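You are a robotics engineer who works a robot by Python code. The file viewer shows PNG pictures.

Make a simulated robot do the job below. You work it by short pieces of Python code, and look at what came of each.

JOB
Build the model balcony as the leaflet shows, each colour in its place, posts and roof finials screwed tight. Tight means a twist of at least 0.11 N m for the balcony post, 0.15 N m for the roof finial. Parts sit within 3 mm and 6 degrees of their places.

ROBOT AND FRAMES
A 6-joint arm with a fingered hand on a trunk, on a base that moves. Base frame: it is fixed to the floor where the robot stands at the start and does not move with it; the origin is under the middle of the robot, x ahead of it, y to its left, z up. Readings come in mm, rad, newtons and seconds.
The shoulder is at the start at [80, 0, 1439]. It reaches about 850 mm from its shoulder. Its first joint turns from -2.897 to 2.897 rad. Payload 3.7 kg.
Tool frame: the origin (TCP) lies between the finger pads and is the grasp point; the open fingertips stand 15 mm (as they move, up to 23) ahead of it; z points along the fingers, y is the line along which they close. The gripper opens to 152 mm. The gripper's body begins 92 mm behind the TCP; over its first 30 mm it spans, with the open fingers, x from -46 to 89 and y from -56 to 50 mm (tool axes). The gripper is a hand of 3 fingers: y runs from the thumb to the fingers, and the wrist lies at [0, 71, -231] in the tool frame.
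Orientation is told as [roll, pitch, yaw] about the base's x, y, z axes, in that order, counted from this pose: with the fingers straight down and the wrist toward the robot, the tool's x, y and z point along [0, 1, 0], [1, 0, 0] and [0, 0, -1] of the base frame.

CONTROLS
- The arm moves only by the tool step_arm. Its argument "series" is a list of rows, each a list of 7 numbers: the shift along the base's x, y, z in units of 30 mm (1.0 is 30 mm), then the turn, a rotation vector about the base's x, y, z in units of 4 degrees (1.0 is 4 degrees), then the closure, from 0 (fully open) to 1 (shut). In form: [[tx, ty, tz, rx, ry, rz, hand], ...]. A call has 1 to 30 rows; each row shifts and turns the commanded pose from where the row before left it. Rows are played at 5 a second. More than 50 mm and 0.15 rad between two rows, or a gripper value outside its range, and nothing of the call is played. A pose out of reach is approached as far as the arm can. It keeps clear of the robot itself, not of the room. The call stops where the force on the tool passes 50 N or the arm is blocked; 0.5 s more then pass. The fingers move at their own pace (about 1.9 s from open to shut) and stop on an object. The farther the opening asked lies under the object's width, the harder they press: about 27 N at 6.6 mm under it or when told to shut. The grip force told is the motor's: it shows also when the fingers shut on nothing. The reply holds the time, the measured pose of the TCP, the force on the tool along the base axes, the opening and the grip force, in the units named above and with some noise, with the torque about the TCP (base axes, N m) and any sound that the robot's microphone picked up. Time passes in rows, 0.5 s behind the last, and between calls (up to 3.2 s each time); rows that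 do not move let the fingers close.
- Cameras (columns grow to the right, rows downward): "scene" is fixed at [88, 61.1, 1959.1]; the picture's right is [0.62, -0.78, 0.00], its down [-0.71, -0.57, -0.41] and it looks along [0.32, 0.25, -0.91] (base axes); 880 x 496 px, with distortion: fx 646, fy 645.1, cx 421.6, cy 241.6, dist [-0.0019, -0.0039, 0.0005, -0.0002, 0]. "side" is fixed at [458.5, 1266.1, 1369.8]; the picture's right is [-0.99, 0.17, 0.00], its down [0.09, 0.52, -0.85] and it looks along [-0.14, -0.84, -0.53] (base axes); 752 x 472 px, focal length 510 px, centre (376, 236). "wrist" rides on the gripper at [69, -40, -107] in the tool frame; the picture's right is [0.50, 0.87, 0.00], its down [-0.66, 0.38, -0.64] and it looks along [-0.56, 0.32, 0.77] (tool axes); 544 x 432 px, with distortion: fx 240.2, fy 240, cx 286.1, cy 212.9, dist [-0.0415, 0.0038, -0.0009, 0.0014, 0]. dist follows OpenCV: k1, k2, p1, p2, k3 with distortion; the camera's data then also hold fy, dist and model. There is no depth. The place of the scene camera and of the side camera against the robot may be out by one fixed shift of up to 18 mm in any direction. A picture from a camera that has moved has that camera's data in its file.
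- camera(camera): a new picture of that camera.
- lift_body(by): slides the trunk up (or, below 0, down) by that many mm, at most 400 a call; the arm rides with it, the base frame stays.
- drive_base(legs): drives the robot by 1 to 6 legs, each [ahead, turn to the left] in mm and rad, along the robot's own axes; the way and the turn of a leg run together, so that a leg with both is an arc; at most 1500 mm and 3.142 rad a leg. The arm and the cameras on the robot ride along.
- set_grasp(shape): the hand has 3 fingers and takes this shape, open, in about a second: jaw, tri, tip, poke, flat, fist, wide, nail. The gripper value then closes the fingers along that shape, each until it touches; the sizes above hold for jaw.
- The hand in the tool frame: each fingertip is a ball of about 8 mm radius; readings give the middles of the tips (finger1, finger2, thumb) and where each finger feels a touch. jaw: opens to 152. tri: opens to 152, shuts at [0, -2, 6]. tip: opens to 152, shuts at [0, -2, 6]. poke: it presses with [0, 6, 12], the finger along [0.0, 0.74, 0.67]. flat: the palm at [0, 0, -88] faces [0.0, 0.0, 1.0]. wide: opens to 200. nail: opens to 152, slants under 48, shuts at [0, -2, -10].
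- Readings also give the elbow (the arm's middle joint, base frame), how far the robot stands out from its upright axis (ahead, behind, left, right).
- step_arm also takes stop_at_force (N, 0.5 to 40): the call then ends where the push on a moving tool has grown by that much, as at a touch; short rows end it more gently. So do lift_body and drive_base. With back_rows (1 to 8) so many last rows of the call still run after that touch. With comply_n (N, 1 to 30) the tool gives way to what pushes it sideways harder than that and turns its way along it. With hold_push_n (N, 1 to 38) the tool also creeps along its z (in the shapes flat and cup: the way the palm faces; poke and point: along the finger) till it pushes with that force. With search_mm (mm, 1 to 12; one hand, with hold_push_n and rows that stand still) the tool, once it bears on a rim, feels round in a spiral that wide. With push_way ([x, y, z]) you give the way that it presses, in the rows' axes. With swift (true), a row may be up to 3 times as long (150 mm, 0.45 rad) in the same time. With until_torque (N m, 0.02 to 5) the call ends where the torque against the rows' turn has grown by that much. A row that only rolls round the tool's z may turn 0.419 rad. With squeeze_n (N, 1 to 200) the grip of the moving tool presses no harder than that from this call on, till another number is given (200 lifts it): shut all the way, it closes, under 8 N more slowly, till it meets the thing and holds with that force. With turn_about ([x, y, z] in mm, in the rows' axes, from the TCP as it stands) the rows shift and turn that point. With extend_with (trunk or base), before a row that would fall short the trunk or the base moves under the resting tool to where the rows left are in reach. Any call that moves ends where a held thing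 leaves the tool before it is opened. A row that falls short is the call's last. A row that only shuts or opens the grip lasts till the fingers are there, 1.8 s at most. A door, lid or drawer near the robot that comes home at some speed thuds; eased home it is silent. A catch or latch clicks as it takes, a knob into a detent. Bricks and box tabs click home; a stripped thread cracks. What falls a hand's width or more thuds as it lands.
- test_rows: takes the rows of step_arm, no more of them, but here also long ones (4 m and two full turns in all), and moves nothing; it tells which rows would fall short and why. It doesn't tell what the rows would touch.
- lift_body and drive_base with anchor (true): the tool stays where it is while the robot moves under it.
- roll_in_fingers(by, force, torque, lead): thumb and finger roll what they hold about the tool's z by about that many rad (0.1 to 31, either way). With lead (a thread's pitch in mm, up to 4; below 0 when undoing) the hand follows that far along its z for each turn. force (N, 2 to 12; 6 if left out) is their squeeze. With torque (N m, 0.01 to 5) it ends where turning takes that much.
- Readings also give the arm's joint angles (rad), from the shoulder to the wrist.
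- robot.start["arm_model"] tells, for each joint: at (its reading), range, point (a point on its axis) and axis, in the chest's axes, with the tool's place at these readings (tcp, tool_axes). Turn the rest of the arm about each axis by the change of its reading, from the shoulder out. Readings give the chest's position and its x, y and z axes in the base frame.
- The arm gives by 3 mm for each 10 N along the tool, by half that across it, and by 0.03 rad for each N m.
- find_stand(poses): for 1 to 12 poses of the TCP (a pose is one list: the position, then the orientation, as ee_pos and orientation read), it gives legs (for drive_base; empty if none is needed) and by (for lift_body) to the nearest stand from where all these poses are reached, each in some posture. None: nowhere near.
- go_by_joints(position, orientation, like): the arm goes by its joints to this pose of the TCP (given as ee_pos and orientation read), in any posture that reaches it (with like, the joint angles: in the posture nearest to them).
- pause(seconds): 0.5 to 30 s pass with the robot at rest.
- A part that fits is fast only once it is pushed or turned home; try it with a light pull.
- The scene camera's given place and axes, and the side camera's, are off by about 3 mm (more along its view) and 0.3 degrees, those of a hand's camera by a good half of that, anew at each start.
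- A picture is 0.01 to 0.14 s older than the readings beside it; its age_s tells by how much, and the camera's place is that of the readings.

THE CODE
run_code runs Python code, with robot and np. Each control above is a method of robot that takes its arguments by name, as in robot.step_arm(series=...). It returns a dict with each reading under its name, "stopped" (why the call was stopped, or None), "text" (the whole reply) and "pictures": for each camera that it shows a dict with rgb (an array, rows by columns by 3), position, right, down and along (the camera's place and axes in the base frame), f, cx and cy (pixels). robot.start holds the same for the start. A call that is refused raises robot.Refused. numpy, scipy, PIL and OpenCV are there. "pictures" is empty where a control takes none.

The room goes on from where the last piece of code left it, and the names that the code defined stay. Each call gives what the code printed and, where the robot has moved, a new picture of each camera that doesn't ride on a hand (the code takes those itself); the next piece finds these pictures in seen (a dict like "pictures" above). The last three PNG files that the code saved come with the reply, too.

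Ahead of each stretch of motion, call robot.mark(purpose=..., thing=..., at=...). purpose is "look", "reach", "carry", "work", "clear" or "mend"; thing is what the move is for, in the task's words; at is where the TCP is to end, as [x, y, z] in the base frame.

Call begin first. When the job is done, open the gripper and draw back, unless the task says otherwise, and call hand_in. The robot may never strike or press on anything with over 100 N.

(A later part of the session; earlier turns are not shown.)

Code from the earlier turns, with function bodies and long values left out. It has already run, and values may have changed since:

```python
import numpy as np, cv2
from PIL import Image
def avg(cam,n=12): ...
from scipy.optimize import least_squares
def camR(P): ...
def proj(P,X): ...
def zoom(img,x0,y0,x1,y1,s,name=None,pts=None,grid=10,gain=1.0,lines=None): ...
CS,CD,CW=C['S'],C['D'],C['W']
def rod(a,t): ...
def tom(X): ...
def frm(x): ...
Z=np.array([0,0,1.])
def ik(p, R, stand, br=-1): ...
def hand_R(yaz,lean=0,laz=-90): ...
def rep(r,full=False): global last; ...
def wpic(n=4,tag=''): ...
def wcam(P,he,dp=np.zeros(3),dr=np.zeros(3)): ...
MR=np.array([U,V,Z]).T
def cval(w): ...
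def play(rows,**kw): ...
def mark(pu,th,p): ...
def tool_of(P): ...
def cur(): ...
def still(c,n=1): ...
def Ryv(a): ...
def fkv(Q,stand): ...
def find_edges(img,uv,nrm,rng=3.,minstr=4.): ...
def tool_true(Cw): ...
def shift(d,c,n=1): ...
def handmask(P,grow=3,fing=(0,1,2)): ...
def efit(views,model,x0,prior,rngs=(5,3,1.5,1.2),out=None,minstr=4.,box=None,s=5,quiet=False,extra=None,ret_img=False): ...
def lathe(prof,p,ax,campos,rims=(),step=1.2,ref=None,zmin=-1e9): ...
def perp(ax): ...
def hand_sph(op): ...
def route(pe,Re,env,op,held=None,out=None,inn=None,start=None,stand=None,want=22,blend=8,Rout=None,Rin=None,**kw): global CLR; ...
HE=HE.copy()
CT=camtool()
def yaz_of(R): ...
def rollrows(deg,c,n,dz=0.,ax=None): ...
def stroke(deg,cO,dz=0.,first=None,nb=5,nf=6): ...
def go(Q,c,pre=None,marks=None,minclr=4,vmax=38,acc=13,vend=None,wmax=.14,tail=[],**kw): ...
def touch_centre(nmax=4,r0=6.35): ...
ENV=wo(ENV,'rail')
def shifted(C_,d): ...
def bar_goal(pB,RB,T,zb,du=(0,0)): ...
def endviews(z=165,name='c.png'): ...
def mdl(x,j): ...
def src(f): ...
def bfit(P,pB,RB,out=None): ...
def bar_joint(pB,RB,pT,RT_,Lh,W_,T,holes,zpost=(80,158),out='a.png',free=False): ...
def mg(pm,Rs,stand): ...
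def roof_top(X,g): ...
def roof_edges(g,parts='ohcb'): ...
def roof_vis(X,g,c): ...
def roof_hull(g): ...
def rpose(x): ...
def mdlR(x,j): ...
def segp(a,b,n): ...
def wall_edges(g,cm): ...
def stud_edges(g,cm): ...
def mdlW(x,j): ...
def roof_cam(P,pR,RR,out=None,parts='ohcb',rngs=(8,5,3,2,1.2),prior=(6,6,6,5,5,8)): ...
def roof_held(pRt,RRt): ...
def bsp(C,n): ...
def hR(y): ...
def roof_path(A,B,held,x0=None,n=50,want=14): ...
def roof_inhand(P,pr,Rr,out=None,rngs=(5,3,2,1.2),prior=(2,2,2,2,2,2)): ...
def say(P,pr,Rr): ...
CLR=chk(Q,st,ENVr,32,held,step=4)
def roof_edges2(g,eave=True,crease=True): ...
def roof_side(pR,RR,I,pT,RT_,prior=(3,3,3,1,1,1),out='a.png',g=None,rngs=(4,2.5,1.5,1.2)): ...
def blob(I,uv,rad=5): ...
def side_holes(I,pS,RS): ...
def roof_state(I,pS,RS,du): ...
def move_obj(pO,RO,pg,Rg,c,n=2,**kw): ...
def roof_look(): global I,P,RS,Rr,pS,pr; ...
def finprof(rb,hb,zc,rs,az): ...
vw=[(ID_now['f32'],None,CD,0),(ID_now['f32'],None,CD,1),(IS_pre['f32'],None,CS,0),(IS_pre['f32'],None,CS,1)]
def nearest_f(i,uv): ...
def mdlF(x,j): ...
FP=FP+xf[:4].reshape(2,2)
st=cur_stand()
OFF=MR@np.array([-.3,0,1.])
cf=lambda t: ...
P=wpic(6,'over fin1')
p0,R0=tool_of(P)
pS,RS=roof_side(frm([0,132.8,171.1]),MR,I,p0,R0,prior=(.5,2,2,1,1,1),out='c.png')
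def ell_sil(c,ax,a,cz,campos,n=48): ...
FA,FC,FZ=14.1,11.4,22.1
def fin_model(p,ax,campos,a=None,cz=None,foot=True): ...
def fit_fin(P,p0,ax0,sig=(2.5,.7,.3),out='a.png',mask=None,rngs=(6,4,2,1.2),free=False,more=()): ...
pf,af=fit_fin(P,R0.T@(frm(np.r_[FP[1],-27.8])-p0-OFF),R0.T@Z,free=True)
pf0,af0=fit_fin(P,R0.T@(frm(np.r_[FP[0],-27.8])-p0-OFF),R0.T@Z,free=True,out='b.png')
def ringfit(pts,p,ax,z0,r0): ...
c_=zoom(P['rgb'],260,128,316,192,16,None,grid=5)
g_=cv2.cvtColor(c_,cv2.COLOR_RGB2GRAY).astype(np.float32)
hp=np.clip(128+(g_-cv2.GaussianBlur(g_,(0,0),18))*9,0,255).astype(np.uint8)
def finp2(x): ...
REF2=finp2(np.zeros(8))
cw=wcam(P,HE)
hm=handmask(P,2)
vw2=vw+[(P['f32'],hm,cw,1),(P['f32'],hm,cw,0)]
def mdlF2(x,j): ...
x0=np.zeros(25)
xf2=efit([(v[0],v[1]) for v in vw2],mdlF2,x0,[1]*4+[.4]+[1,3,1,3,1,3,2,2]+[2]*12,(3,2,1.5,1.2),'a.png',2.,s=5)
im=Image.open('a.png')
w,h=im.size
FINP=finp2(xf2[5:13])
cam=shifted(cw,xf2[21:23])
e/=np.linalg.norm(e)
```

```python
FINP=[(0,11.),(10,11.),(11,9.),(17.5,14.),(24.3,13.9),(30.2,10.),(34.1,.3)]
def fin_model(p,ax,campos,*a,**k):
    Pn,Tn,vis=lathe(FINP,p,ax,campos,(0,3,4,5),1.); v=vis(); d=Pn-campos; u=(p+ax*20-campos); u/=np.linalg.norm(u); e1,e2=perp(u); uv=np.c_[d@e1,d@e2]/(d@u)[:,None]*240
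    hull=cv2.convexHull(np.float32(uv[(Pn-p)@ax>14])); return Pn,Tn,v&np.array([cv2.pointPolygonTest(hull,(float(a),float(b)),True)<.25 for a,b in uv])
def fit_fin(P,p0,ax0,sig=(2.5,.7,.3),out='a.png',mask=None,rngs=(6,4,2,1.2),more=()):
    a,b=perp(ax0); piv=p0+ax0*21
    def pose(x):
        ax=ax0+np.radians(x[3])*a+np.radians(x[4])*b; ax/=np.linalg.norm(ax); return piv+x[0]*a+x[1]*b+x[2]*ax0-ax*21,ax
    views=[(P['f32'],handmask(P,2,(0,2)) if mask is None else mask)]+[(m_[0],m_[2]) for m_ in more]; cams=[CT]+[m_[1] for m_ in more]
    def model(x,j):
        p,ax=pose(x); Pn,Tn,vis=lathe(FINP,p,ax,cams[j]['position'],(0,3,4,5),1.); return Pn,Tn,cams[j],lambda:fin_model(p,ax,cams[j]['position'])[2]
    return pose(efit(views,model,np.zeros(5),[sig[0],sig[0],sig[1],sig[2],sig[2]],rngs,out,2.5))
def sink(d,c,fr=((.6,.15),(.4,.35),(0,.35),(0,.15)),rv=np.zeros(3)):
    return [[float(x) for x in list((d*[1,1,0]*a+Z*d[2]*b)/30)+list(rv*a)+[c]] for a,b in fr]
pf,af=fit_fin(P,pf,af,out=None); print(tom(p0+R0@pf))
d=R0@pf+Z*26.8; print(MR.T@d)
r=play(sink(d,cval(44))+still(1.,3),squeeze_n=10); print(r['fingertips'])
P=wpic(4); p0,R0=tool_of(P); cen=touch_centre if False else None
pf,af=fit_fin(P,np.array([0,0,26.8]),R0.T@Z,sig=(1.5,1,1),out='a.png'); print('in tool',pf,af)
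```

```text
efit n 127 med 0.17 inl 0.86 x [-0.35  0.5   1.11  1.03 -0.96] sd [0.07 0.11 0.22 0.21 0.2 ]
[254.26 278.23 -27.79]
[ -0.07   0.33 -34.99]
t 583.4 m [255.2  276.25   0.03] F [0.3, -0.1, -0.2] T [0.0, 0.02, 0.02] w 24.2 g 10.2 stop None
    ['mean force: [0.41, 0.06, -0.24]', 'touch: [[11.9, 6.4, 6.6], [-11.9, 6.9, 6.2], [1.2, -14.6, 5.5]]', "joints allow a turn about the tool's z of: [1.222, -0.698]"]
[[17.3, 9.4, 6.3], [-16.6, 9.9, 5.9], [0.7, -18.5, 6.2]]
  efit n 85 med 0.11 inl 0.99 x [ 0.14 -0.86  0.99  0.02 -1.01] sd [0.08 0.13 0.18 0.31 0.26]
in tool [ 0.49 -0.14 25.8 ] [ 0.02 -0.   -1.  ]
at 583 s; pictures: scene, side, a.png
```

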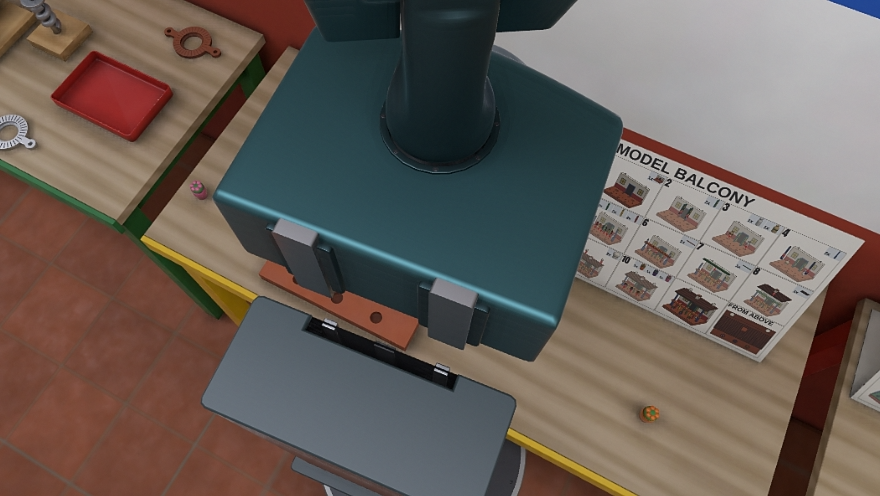

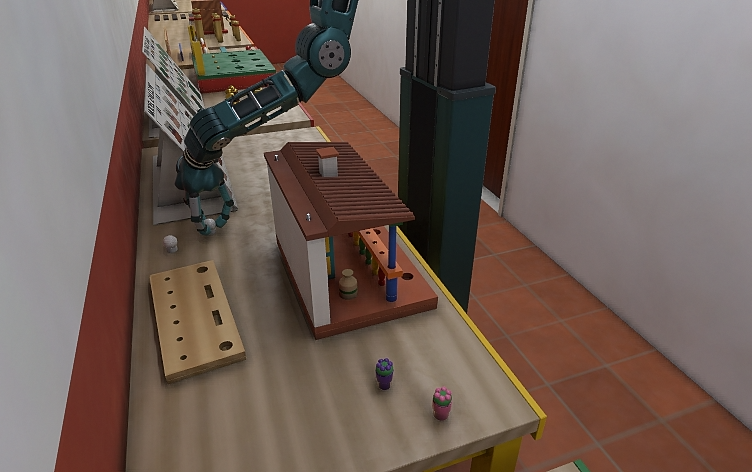

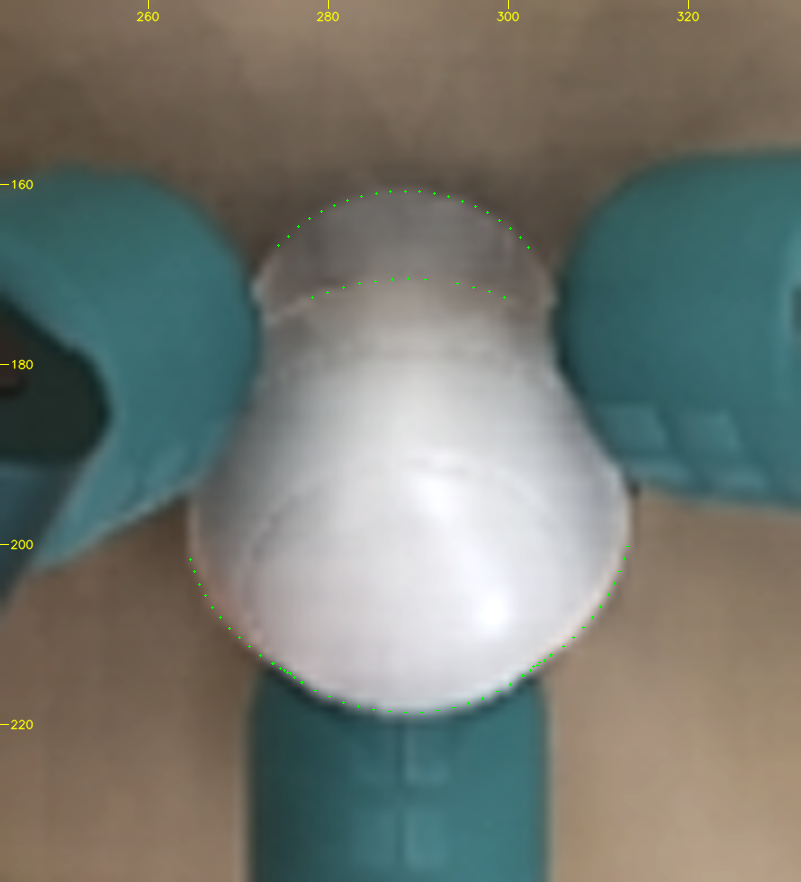

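```python
ENV.pop('fin1'); STUD={-1:np.array([-119.2,132.8,190.]),1:np.array([119.2,132.8,190.])}
heldF=np.array([[0,0,z,r_] for z,r_ in((17,12.),(5,15.))])
Rs=hand_R(-48); pH=frm(STUD[-1]+[0,0,30+26.5])-OFF
mark('carry','roof finial',frm(STUD[-1]+[0,0,22]))
Q=route(pH,Rs,ENV,25,heldF,out=Z*30,inn=-Z*8,want=25,vias=[[[235,272,110],[150,250,210],[20,205,258],[-90,150,265]]])
pp,RR_,_,_=fkv(Q,st); print([tom(pp[i]).round().tolist() for i in range(0,len(Q),len(Q)//8)])
r=go(Q,1.,minclr=8)
P=wpic(6,'fin over left stud'); zoom(P['rgb'],0,0,544,432,2,'b.png',grid=50,gain=1.2)
pf,af=fit_fin(P,pf,af,sig=(1,1,1.5),out='a.png'); print('in tool',pf,af)
```

```text
cost 168
  clear: [(-4.0, 'table', 'held', 0.0), (9.2, 'table', 'fing', 0.0), (23.3, 'leaf3', 'cam', 0.0), (24.3, 'leaf2', 'cam', 0.0), (24.7, 'leaf2', 'fing', 0.01), (24.9, 'Roof', 'held', 0.75)]
  q min [-0.98 -0.01  1.05 -0.74 -1.58 -2.86] max [-0.02  0.23  2.02 -0.21 -0.98 -1.72] margin 0.14
  length 509 top 252
[[254.0, 278.0, -1.0], [247.0, 275.0, 55.0], [203.0, 259.0, 100.0], [150.0, 236.0, 133.0], [97.0, 213.0, 165.0], [42.0, 195.0, 197.0], [-17.0, 179.0, 221.0], [-76.0, 156.0, 240.0], [-119.0, 133.0, 245.0]]
17 rows: every row is in reach
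NOT RUN
  efit n 85 med 0.11 inl 1.00 x [ 0.03 -0.06  0.08  0.01 -0.11] sd [0.08 0.12 0.18 0.31 0.27]
in tool [ 0.51 -0.17 25.72] [ 0.02 -0.   -1.  ]
at 583 s; pictures: scene, side, b.png, a.png
```

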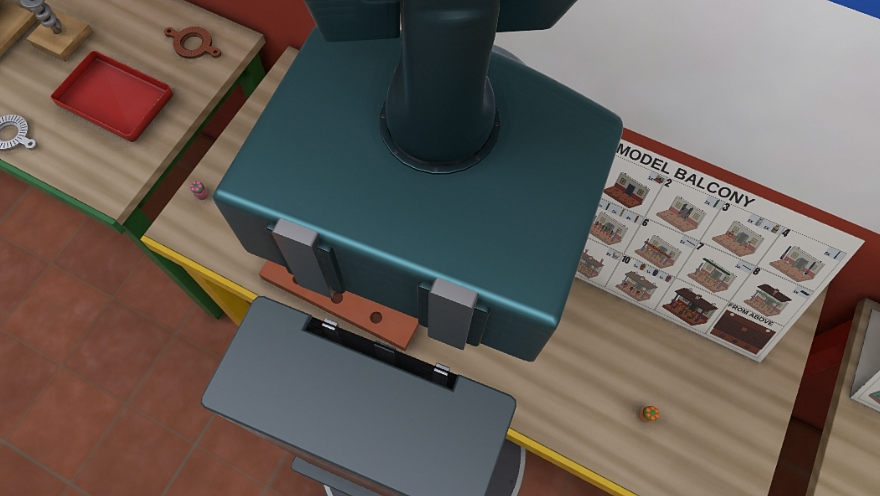

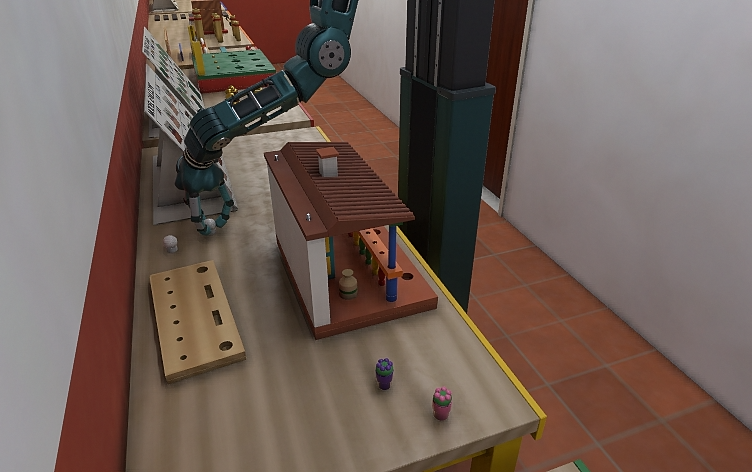

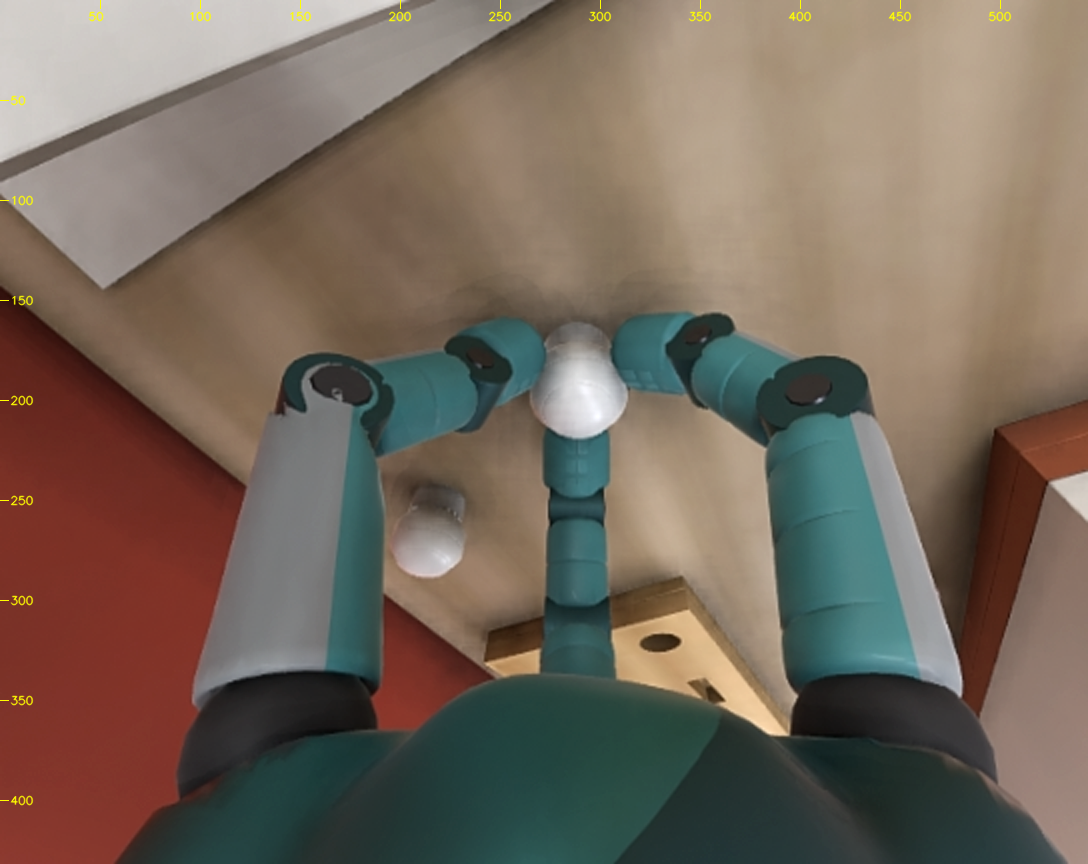

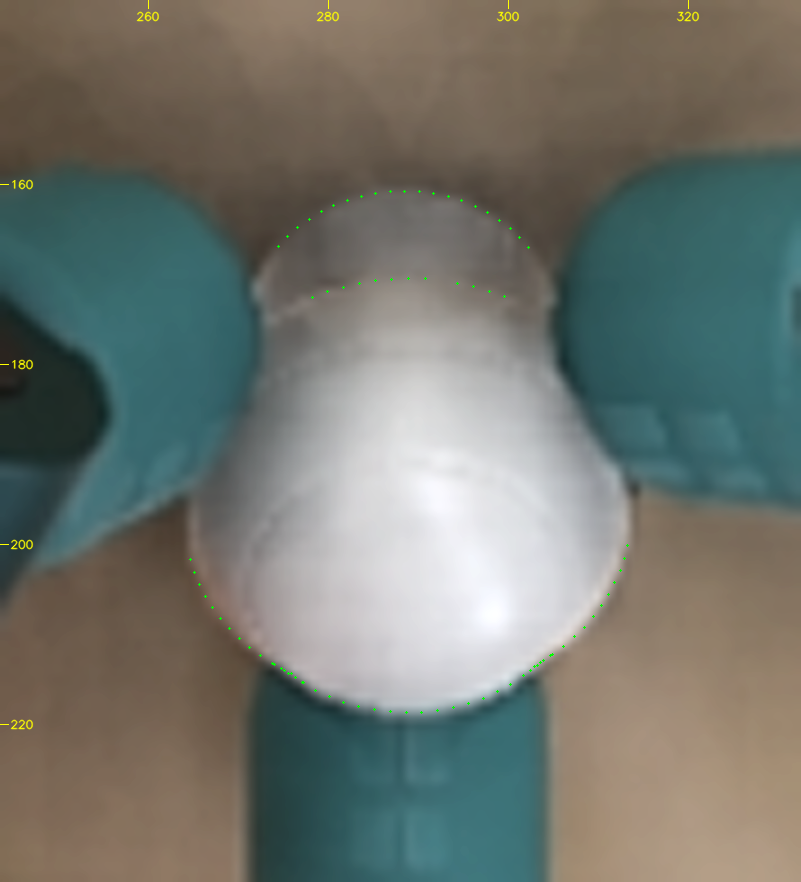

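```python
CLR=[c_ for c_ in CLR if not(c_[1]=='table' and c_[3]==0)]
r=go(Q,1.,minclr=8)
P=wpic(6,'fin over left stud'); zoom(P['rgb'],0,0,544,432,2,'b.png',grid=50,gain=1.2)
pf,af=fit_fin(P,pf,af,sig=(1,1,1.5),out='a.png'); print('in tool',pf,af)
```

```text
17 rows: every row is in reach
t 587.2 m [-119.01  132.08  246.73] F [-0.1, -0.1, -1.1] T [0.02, -0.02, 0.0] w 24.2 g 9.9 stop None
    ['touch: [[11.9, 7.1, 6.1], [-12.2, 7.3, 6.1], [1.4, -13.6, 6.0]]', "joints allow a turn about the tool's z of: [1.222, 0.0]"]
  efit n 87 med 0.10 inl 0.99 x [ 0.4  -0.34  0.54  0.09 -0.17] sd [0.08 0.12 0.18 0.29 0.25]
in tool [ 0.8  -0.54 25.19] [ 0.02 -0.   -1.  ]
at 587 s; pictures: scene, side, b.png, a.png
```

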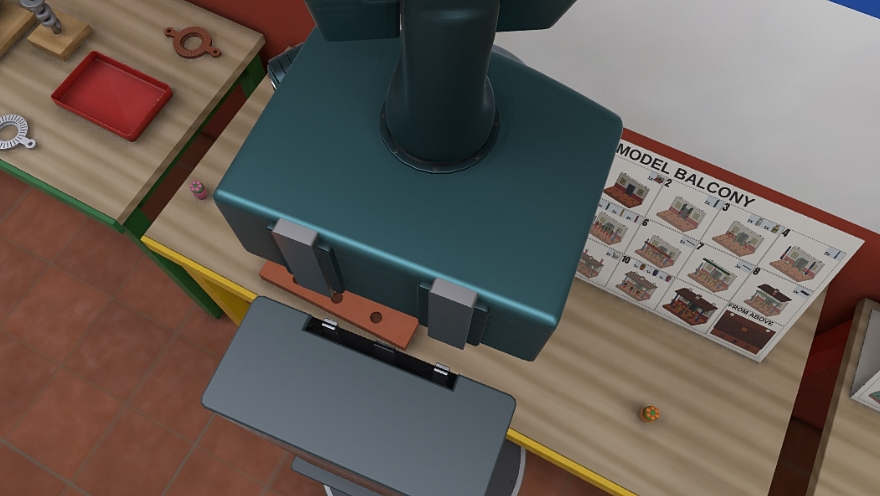

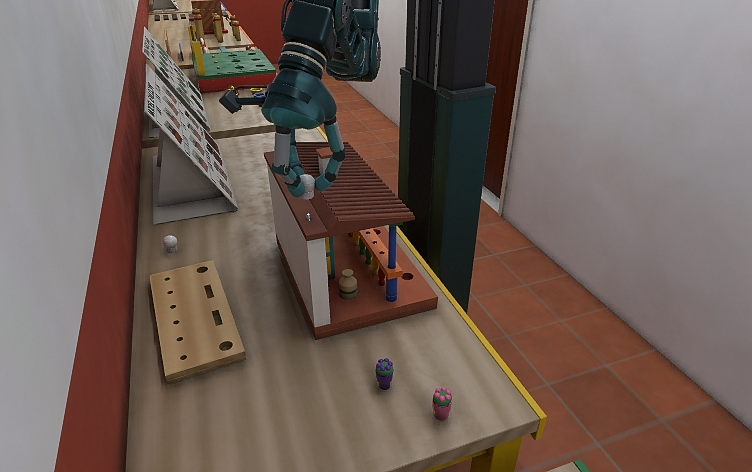

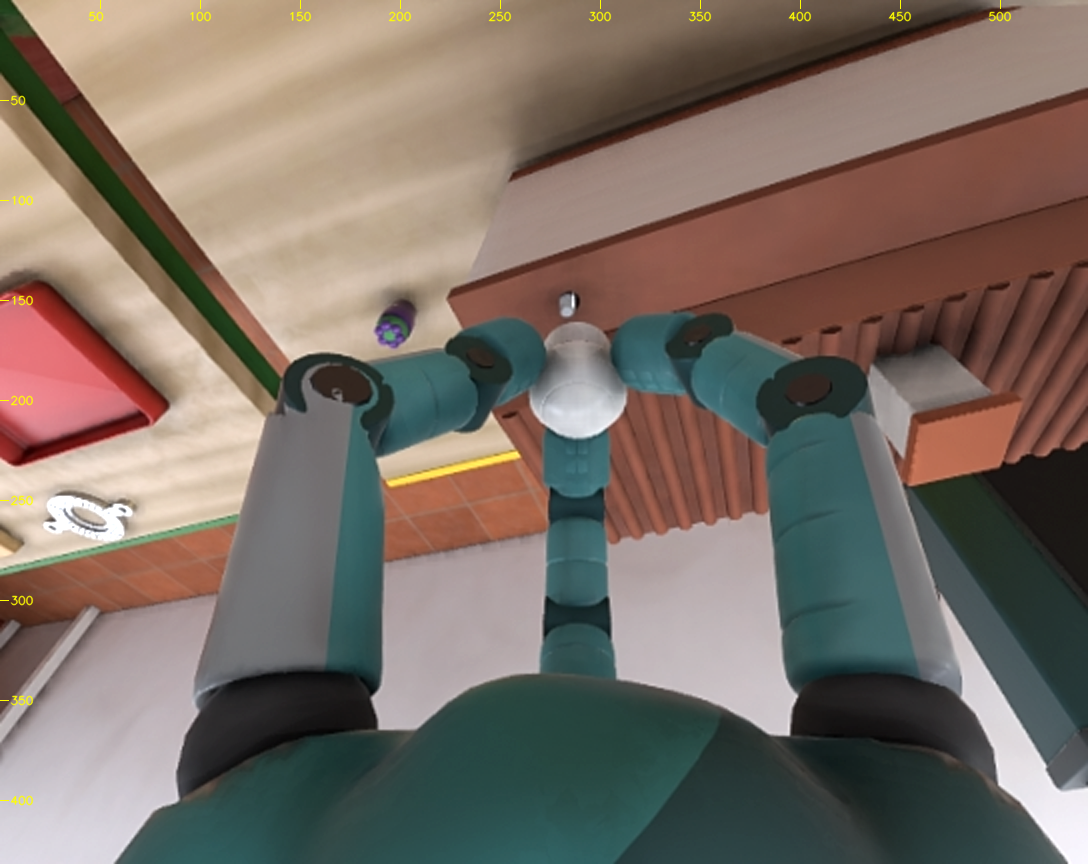

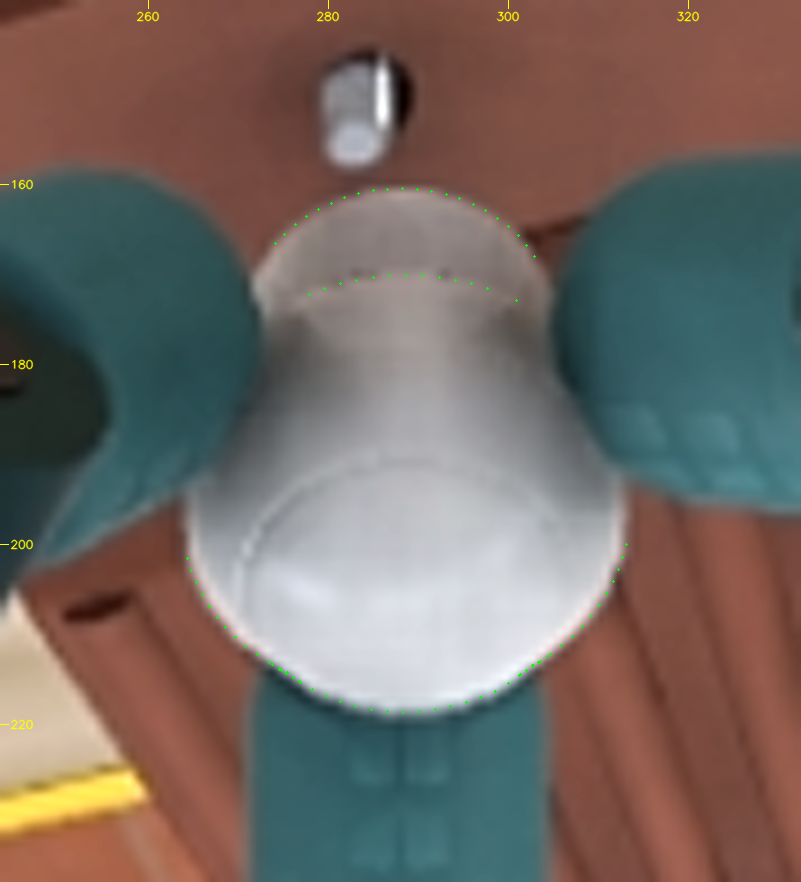

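```python
def ray_tool(uv):
    s_=least_squares(lambda x:proj(CT,CT['position']+camR(CT).T@np.array([x[0],x[1],1.])*150)[0]-uv,[0,0]); d=camR(CT).T@np.array([*s_.x,1.]); return d/np.linalg.norm(d)
def stud_top(P,uv0):
    g_=P['f32'][...,2].astype(float); yy,xx=np.mgrid[-6:7,-6:7]; x0,y0=np.round(uv0).astype(int)
    # lower half circle of the flat top against the roof
    th=np.radians(np.linspace(0,180,15)); nr=np.c_[np.cos(th),np.sin(th)]; c=np.array(uv0,float)
    for _ in range(3):
        pts=c+nr*[3.4,3.0]; off,ok=find_edges(P['f32'],pts,nr,2.,3.); e=(pts+nr*off[:,None])[ok]
        s_=least_squares(lambda x:np.hypot((e[:,0]-x[0]),(e[:,1]-x[1])/.89)-x[2],[*c,3.4],loss='soft_l1',f_scale=.2); c=s_.x[:2]
    print('    stud top px',s_.x); return c
def fin_side(pb,ax,pT,RT_,out='c.png'):
    I=avg('side',12); m=np.zeros(I['rgb'].shape[:2],np.uint8)
    for t_ in np.array(last['fingertips']):
        X=pT+RT_@t_
        if (X-pb)@(CD['position']-pb)>0 or True:
            uv=proj(CD,X)[0]; cv2.circle(m,(int(round(uv[0])),int(round(uv[1]))),int(10*CD['f']/((X-CD['position'])@CD['along'])),1,-1) if (X-pb-ax*20)@(CD['position']-pb)>0 else None
    d=pb-CD['position']; d/=np.linalg.norm(d); e1=np.cross(d,Z); e1/=np.linalg.norm(e1); V_=MR[:,1]
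    def model(x,j):
        p=pb+V_*x[0]+Z*x[1]; Pn,Tn,vis=lathe(FINP,p,ax,CD['position'],(0,3,4,5),1.); return Pn,Tn,CD,lambda:fin_model(p,ax,CD['position'])[2]
    x=efit([(I['f32'],m)],model,np.zeros(2),[2,2],(3,2,1.2),out,3.); return pb+V_*x[0]+Z*x[1]
p0,R0=tool_of(P); uv=stud_top(P,(283,155.3)); d=R0@ray_tool(uv); c0=p0+R0@CT['position']
for zt in(188,189,190,191): print(zt,'stud in reported frame',tom(c0+d*((frm([0,0,zt])[2]-c0[2])/d[2])))
cc=roof_cam(P,pS,RS,None,parts='ocb',rngs=(6,4,2,1.2)); pT,RT_=tool_true(cc); print('by roof: hand',tom(pT),'reported',tom(p0))
pb=pT+RT_@np.array([0,0,26.3]); pb2=fin_side(pb,-RT_[:,2],pT,RT_); print('finial bottom by roof',tom(pb),'side',tom(pb2))
```

```text
stud top px [283.02 154.92   3.23]
188 stud in reported frame [-121.61  132.29  188.  ]
189 stud in reported frame [-121.44  132.76  189.  ]
190 stud in reported frame [-121.28  133.24  190.  ]
191 stud in reported frame [-121.11  133.71  191.  ]
  efit n 126 med 0.19 inl 0.94 x [ 0.31 -1.46  0.89  3.87 -0.47 -1.01] sd [0.18 0.38 0.2  1.57 1.06 0.83]
by roof: hand [-116.77  132.48  247.85] reported [-117.8   132.31  246.96]
  efit n 109 med 0.18 inl 0.87 x [ 0.03 -0.6 ] sd [0.08 0.07]
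finial bottom by roof [-116.95  132.46  221.55] side [-116.95  132.49  220.94]
at 587 s; pictures: c.png
```

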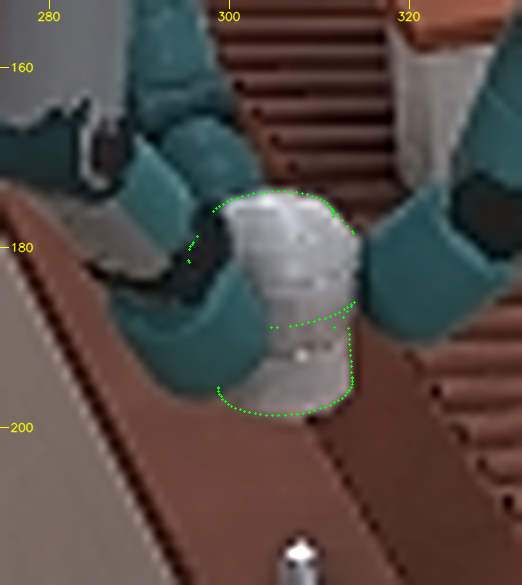

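```python
TG=np.array([-120.4,132.9]); pfb=np.array([0,0,26.3])
d=frm(np.r_[TG,194.5])-pb; tl=np.degrees(np.cross(RT_[:,2],-Z))/4
r=play(sink(d,1.,((.6,.25),(.4,.45),(0,.3)),tl))
def finlook(side=True):
    global P,pT,RT_,pb
    P=wpic(6); p0,R0=tool_of(P); cc=roof_cam(P,pS,RS,None,parts='ocb',rngs=(5,3,2,1.2),prior=(3,3,3,3,3,3)); pT,RT_=tool_true(cc); pb=pT+RT_@pfb
    print('   finial bottom by roof',tom(pb),'reported',tom(p0+R0@pfb),'tilt',np.degrees(-RT_[:,2]@MR)[:2],'yaz %.1f'%yaz_of(RT_))
    if side: print('   side',tom(fin_side(pb,-RT_[:,2],pT,RT_)))
finlook()
```

```text
t 588.2 m [-120.84  132.15  218.73] F [-0.4, 0.3, 0.9] T [0.02, 0.03, 0.0] w 24.2 g 9.8 stop None
    ['touch: [[11.7, 7.3, 5.9], [-12.0, 7.0, 5.5], [0.2, -13.9, 5.9]]', "joints allow a turn about the tool's z of: [1.222, 0.0]"]
  efit n 109 med 0.23 inl 0.96 x [ 0.64 -0.31  1.1   1.47  0.6  -0.94] sd [0.16 0.32 0.23 1.37 1.16 0.86]
   finial bottom by roof [-119.63  131.67  193.49] reported [-119.78  131.12  192.33] tilt [-0.2  -0.04] yaz -48.1
  efit n 113 med 0.17 inl 0.88 x [ 0.16 -0.54] sd [0.08 0.07]
   side [-119.63  131.83  192.95]
at 588 s; pictures: scene, side, c.png
```

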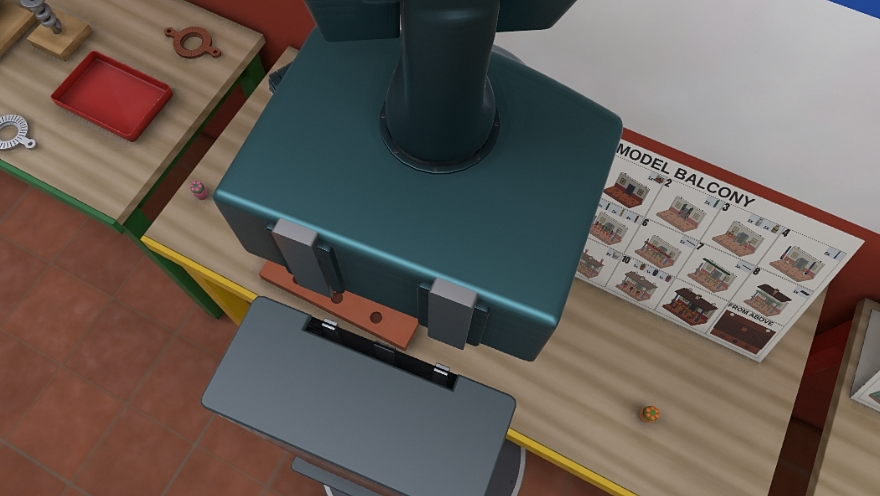

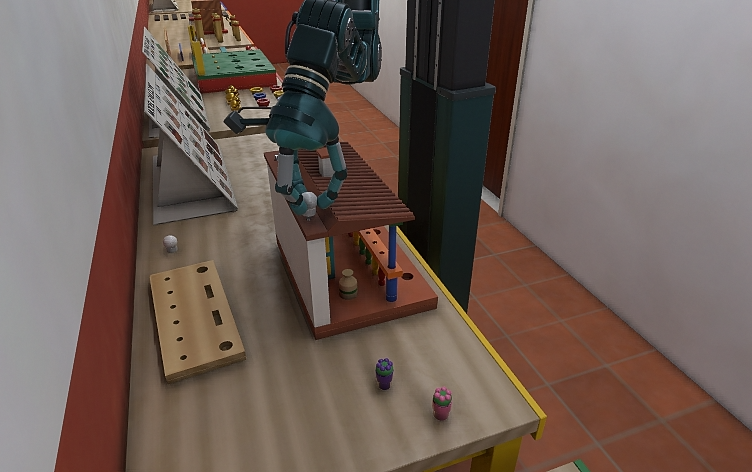

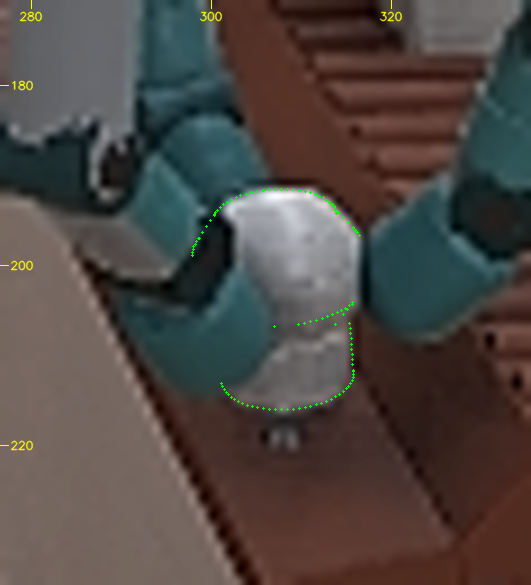

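```python
rows=shift(MR@np.array([-.8,1.1,-.7]),1.)+still(1.)+shift([0,0,-10.5],1.,7)
r=play(rows,stop_at_force=3.)
finlook()
```

```text
t 590.4 m [-121.74  133.76  212.03] F [-0.6, 0.1, 0.3] T [-0.01, 0.01, 0.02] w 24.6 g 9.8 stop stopped in row 8: the force on the tool changed by as much as was asked; the commanded pose now lies on the row's line, as far along as the tool got
    ['touch: [[11.9, 6.4, 6.0], [-11.7, 7.4, 5.6], [1.6, -13.7, 6.3]]', "joints allow a turn about the tool's z of: [1.396, 0.0]", "stopped in row 8: the force on the tool changed by as much as was asked; the commanded pose now lies on the row's line, as far along as the tool got"]
  efit n 103 med 0.22 inl 0.95 x [ 0.11 -1.14  1.39  2.42 -0.81 -0.08] sd [0.16 0.31 0.22 1.3  1.21 0.92]
   finial bottom by roof [-120.72  133.13  187.29] reported [-121.55  133.08  185.95] tilt [-0.18 -0.12] yaz -48.0
  efit n 120 med 0.17 inl 0.92 x [ 0.32 -0.35] sd [0.08 0.07]
   side [-120.72  133.45  186.94]
at 590 s; pictures: scene, side, c.png
```

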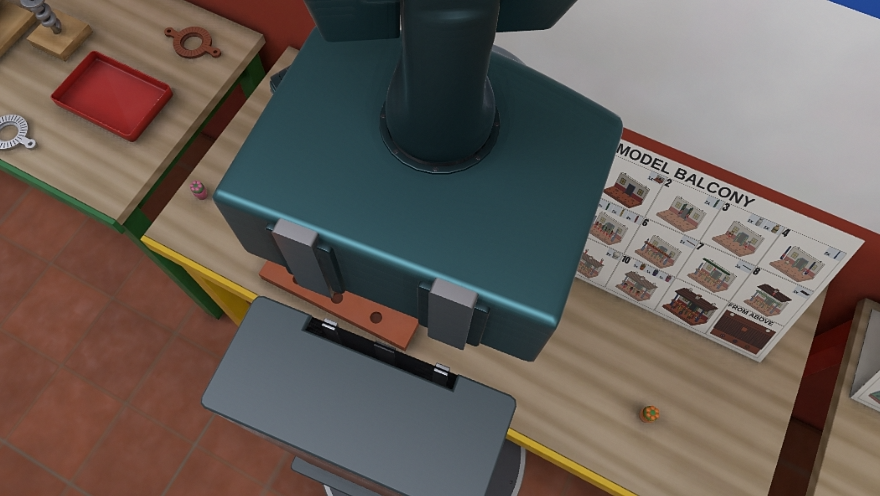

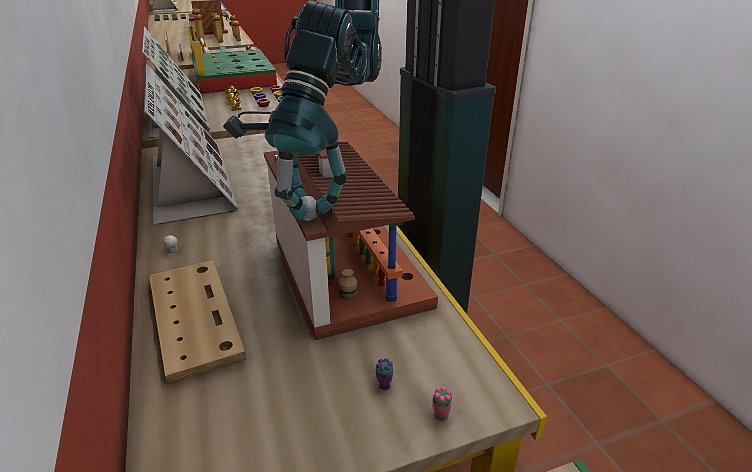

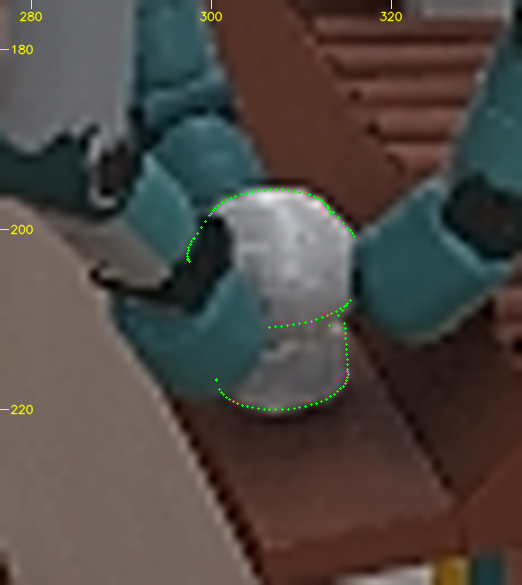

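```python
mark('work','roof finial',frm([-119.2,132.8,208]))
p0,R0=cur(); print([ik(p0,rod(Z,np.radians(-a))@R0,st)[0][3:] for a in (0,76)])
r=play(still(1.,2)+rollrows(-76,1.,7),hold_push_n=3.)
print(r['text'].split('\n')[-1])
finlook()
```

```text
[array([-0.22, -1.38, -2.83]), array([-0.75, -1.98, -1.66])]
t 592.7 m [-122.07  134.13  212.33] F [1.3, -0.7, 2.8] T [-0.01, -0.06, 0.02] w 24.8 g 10.2 stop None
    ['touch: [[12.0, 7.7, 6.1], [-11.4, 7.4, 5.4], [0.7, -13.9, 5.9]]', "joints allow a turn about the tool's z of: [0.0, -1.396]"]
chest axes: [[0.9591, 0.2829, 0.0], [-0.2829, 0.9591, 0.0004], [0.0001, -0.0004, 1.0]]
  efit n 36 med 0.18 inl 0.94 x [-0.05 -1.72  1.14 -0.28 -0.47  2.65] sd [0.34 0.57 0.4  2.77 2.1  1.48]
   finial bottom by roof [-121.37  133.23  186.56] reported [-123.08  133.79  185.45] tilt [0.16 0.37] yaz -124.2
  efit n 128 med 0.19 inl 0.79 x [ 0.25 -0.  ] sd [0.06 0.09]
   side [-121.37  133.48  186.56]
at 593 s; pictures: scene, side, c.png
```

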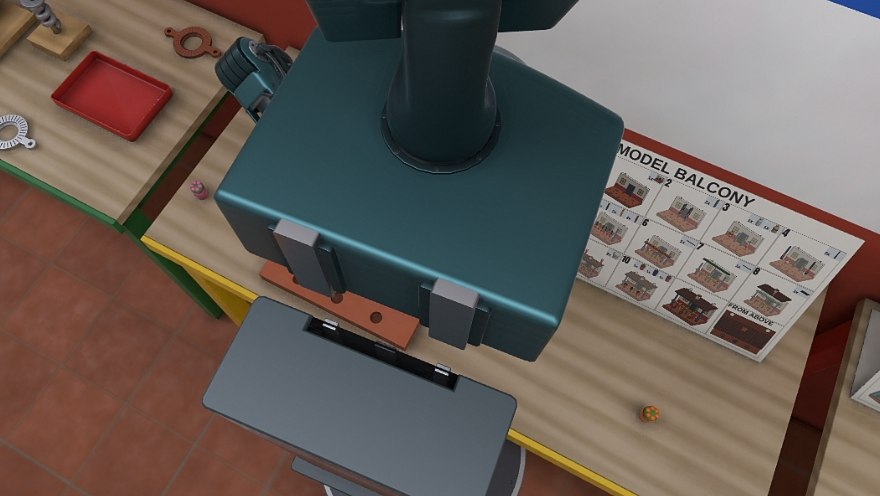

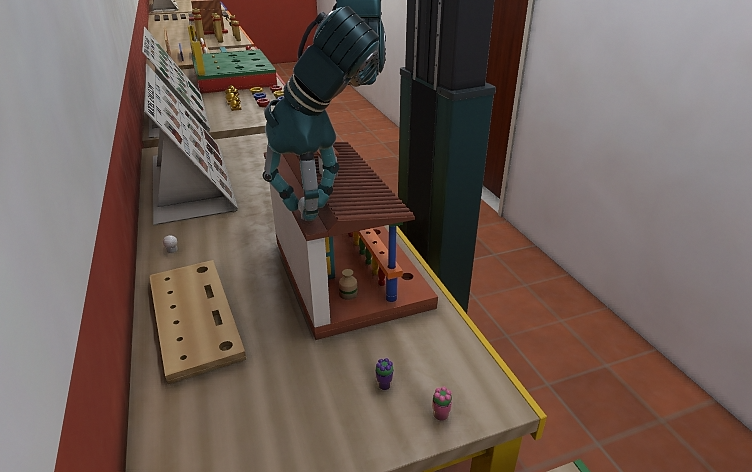

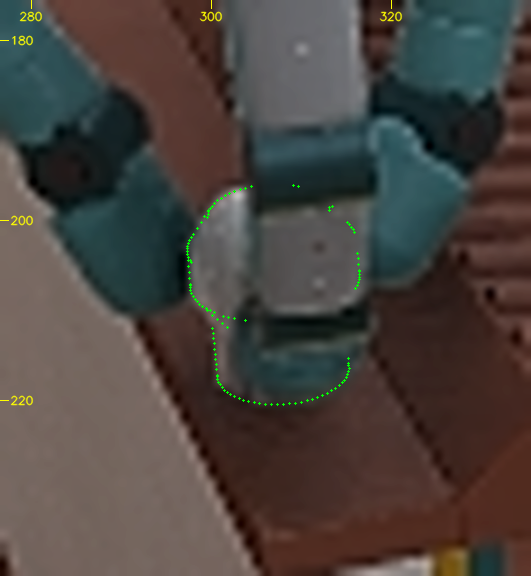

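```python
cO=cval(33)
def fin_h(u,z0,out=None):
    # height of the finial's foot from the side camera (ball outline only)
    I=avg('side',10); p0,R0=cur(); m=np.zeros(I['rgb'].shape[:2],np.uint8); pb_=frm([u,133.2,z0]); S_=hand_sph(25)[0]; X=p0+S_[:,:3]@R0.T; dd=(X-CD['position'])@CD['along']; df=(pb_+Z*20-CD['position'])@CD['along']
    for q_,r_,d_ in zip(proj(CD,X),S_[:,3],dd):
        if d_<df+3: cv2.circle(m,(int(round(q_[0])),int(round(q_[1]))),int(r_*CD['f']/d_+1),1,-1)
    def model(x,j):
        p=pb_+MR[:,1]*x[0]+Z*x[1]; Pn,Tn,vis=lathe(FINP,p,Z,CD['position'],(0,3,4,5),1.); return Pn,Tn,CD,lambda:fin_model(p,Z,CD['position'])[2]
    x=efit([(I['f32'],m)],model,np.zeros(2),[1,2],(2.5,1.5,1.2),out,3.,quiet=True); return z0+x[1],133.2+x[0]
def fin_hw(z0,out=None):
    # the same from the wrist camera, against the roof
    P=wpic(4); p0,R0=tool_of(P); c_=np.array([0,0,float(tom(p0)[2]-z0)]); pf_,af_=fit_fin(P,c_,R0.T@Z,sig=(.35,2,.2),out=out,rngs=(4,2.5,1.2)); return tom(p0+R0@pf_),pf_
r=play(stroke(76,cO,first=MR@np.array([.6,-.2,.5]))+stroke(76,cO),squeeze_n=8); NST=3
print(fin_h(-120.4,186,'a.png'),fin_hw(185,'b.png'))
```

```text
t 601.8 m [-121.23  133.76  212.03] F [1.4, 1.9, 0.1] T [0.01, -0.04, 0.03] w 25.1 g 6.6 stop None
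    ['touch: [[12.1, 5.5, 5.4], [-11.6, 5.8, 6.1], [-0.7, -15.2, 5.9]]', "joints allow a turn about the tool's z of: [0.0, -1.396]"]
  efit n 89 med 0.12 inl 0.88 x [ 0.81  0.05  0.09 -0.29  0.33] sd [0.08 0.11 0.17 0.17 0.16]
(np.float64(185.7373227206648), np.float64(133.59040477598654)) (array([-120.32,  132.84,  185.09]), array([ 0.07, -0.92, 26.41]))
at 602 s; pictures: scene, side, a.png, b.png
```

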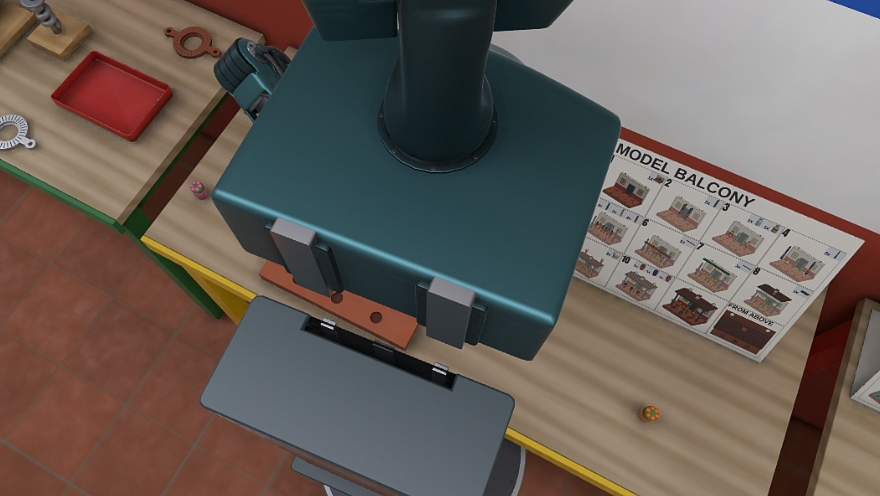

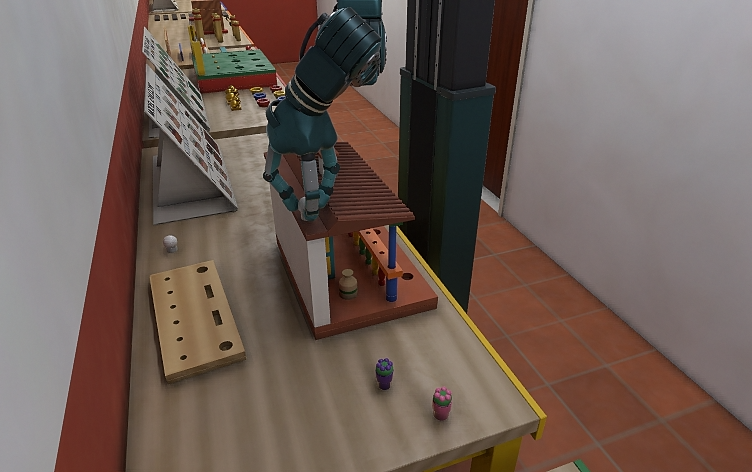

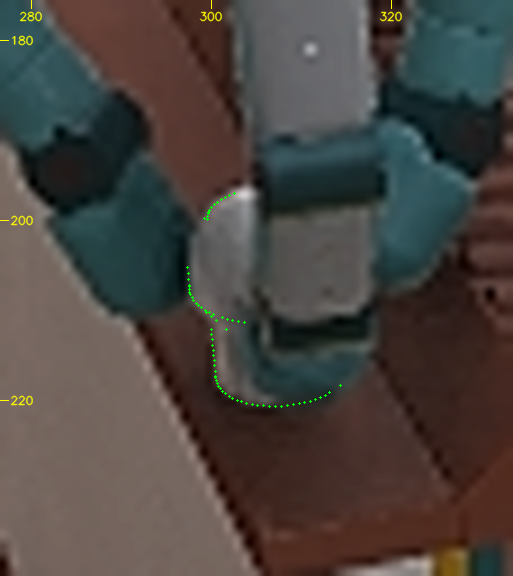

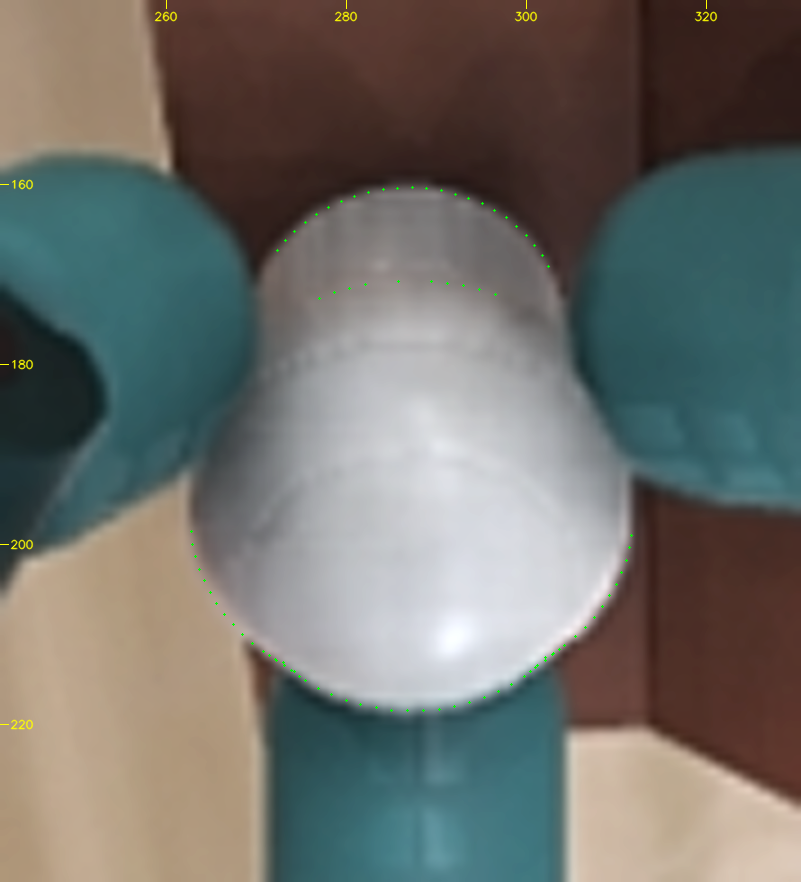

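```python
h=185.8
for k in range(6):
    r=play(stroke(76,cO,first=MR@np.array([0,.4,0]) if k==0 else None)+stroke(76,cO)); NST+=2
    h,v_=fin_h(-120.4,h-.4); w_,pf_=fin_hw(h-.7); print('      strokes',NST,'side h %.2f'%h,'wrist',w_,pf_)
    if r['stopped'] or r['ft_torque'][2]>.07 or h<182.3: break
```

```text
t 610.8 m [-120.25  133.56  211.73] F [-0.4, 0.3, 0.0] T [-0.01, 0.01, 0.0] w 24.2 g 5.6 stop None
    ['touch: [[11.5, 8.1, 6.2], [-12.5, 7.4, 5.6], [-1.1, -13.5, 4.9]]', "joints allow a turn about the tool's z of: [0.0, -1.396]"]
  efit n 87 med 0.07 inl 0.91 x [-0.29 -0.22 -0.79 -0.08  0.08] sd [0.08 0.11 0.16 0.17 0.16]
      strokes 5 side h 185.52 wrist [-120.97  132.9   184.03] [ 0.25  0.26 26.47]
t 619.7 m [-120.17  132.93  211.03] F [2.0, 1.2, -0.5] T [0.03, 0.01, 0.04] w 25.1 g 8.0 stop None
    ['touch: [[12.4, 6.7, 5.0], [-11.0, 7.6, 6.0], [1.1, -13.9, 4.9]]', "joints allow a turn about the tool's z of: [0.0, -1.396]"]
  efit n 89 med 0.10 inl 0.82 x [ 0.24  0.03  0.13 -0.24  0.27] sd [0.08 0.12 0.17 0.17 0.17]
      strokes 7 side h 184.96 wrist [-121.27  134.33  184.4 ] [ 0.07 -0.33 26.7 ]
t 628.3 m [-119.82  133.17  211.23] F [2.7, 1.6, 0.7] T [0.0, -0.06, 0.0] w 22.5 g 8.1 stop None
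    ['touch: [[11.5, 7.5, 6.6], [-11.8, 7.4, 5.9], [-0.3, -13.6, 6.3]]', "joints allow a turn about the tool's z of: [0.0, -1.396]"]
  efit n 85 med 0.07 inl 0.84 x [-0.1   0.03 -0.31 -0.24  0.2 ] sd [0.09 0.12 0.18 0.17 0.17]
      strokes 9 side h 184.34 wrist [-122.1   134.26  183.32] [ 0.05  0.01 27.32]
t 636.7 m [-119.68  133.34  210.73] F [-0.7, -0.9, 1.1] T [0.02, 0.01, 0.02] w 24.2 g 5.9 stop None
    ['touch: [[12.8, 6.9, 6.6], [-12.5, 6.8, 6.1], [-0.2, -13.8, 6.2]]', "joints allow a turn about the tool's z of: [0.0, -1.396]"]
  efit n 84 med 0.09 inl 0.94 x [-0.15 -0.21  0.92 -0.   -0.09] sd [0.08 0.11 0.16 0.16 0.16]
      strokes 11 side h 184.23 wrist [-121.28  135.3   184.45] [ 0.18  0.15 26.65]
t 645.1 m [-119.97  132.89  211.33] F [-1.4, 1.5, -0.5] T [-0.01, -0.01, 0.04] w 24.0 g 6.7 stop None
    ['touch: [[12.0, 6.9, 5.8], [-12.1, 6.0, 6.3], [-0.2, -14.2, 6.2]]', "joints allow a turn about the tool's z of: [0.0, -1.396]"]
  efit n 86 med 0.12 inl 0.84 x [ 0.43  0.21 -1.69 -0.2   0.32] sd [0.09 0.13 0.19 0.17 0.17]
      strokes 13 side h 183.96 wrist [-121.37  134.48  181.57] [-0.09 -0.52 28.19]
t 654.3 m [-120.17  133.44  210.93] F [0.0, -0.1, 0.7] T [-0.02, -0.05, -0.05] w 24.2 g 7.7 stop None
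    ['touch: [[11.4, 7.7, 6.0], [-11.2, 6.7, 6.5], [0.5, -13.7, 5.5]]', "joints allow a turn about the tool's z of: [0.0, -1.396]"]
  efit n 92 med 0.12 inl 0.82 x [ 0.03 -0.18 -0.99 -0.17  0.32] sd [0.09 0.12 0.18 0.17 0.17]
      strokes 15 side h 183.01 wrist [-119.95  132.98  181.32] [ 0.29 -0.1  28.24]
at 654 s; pictures: scene, side
```

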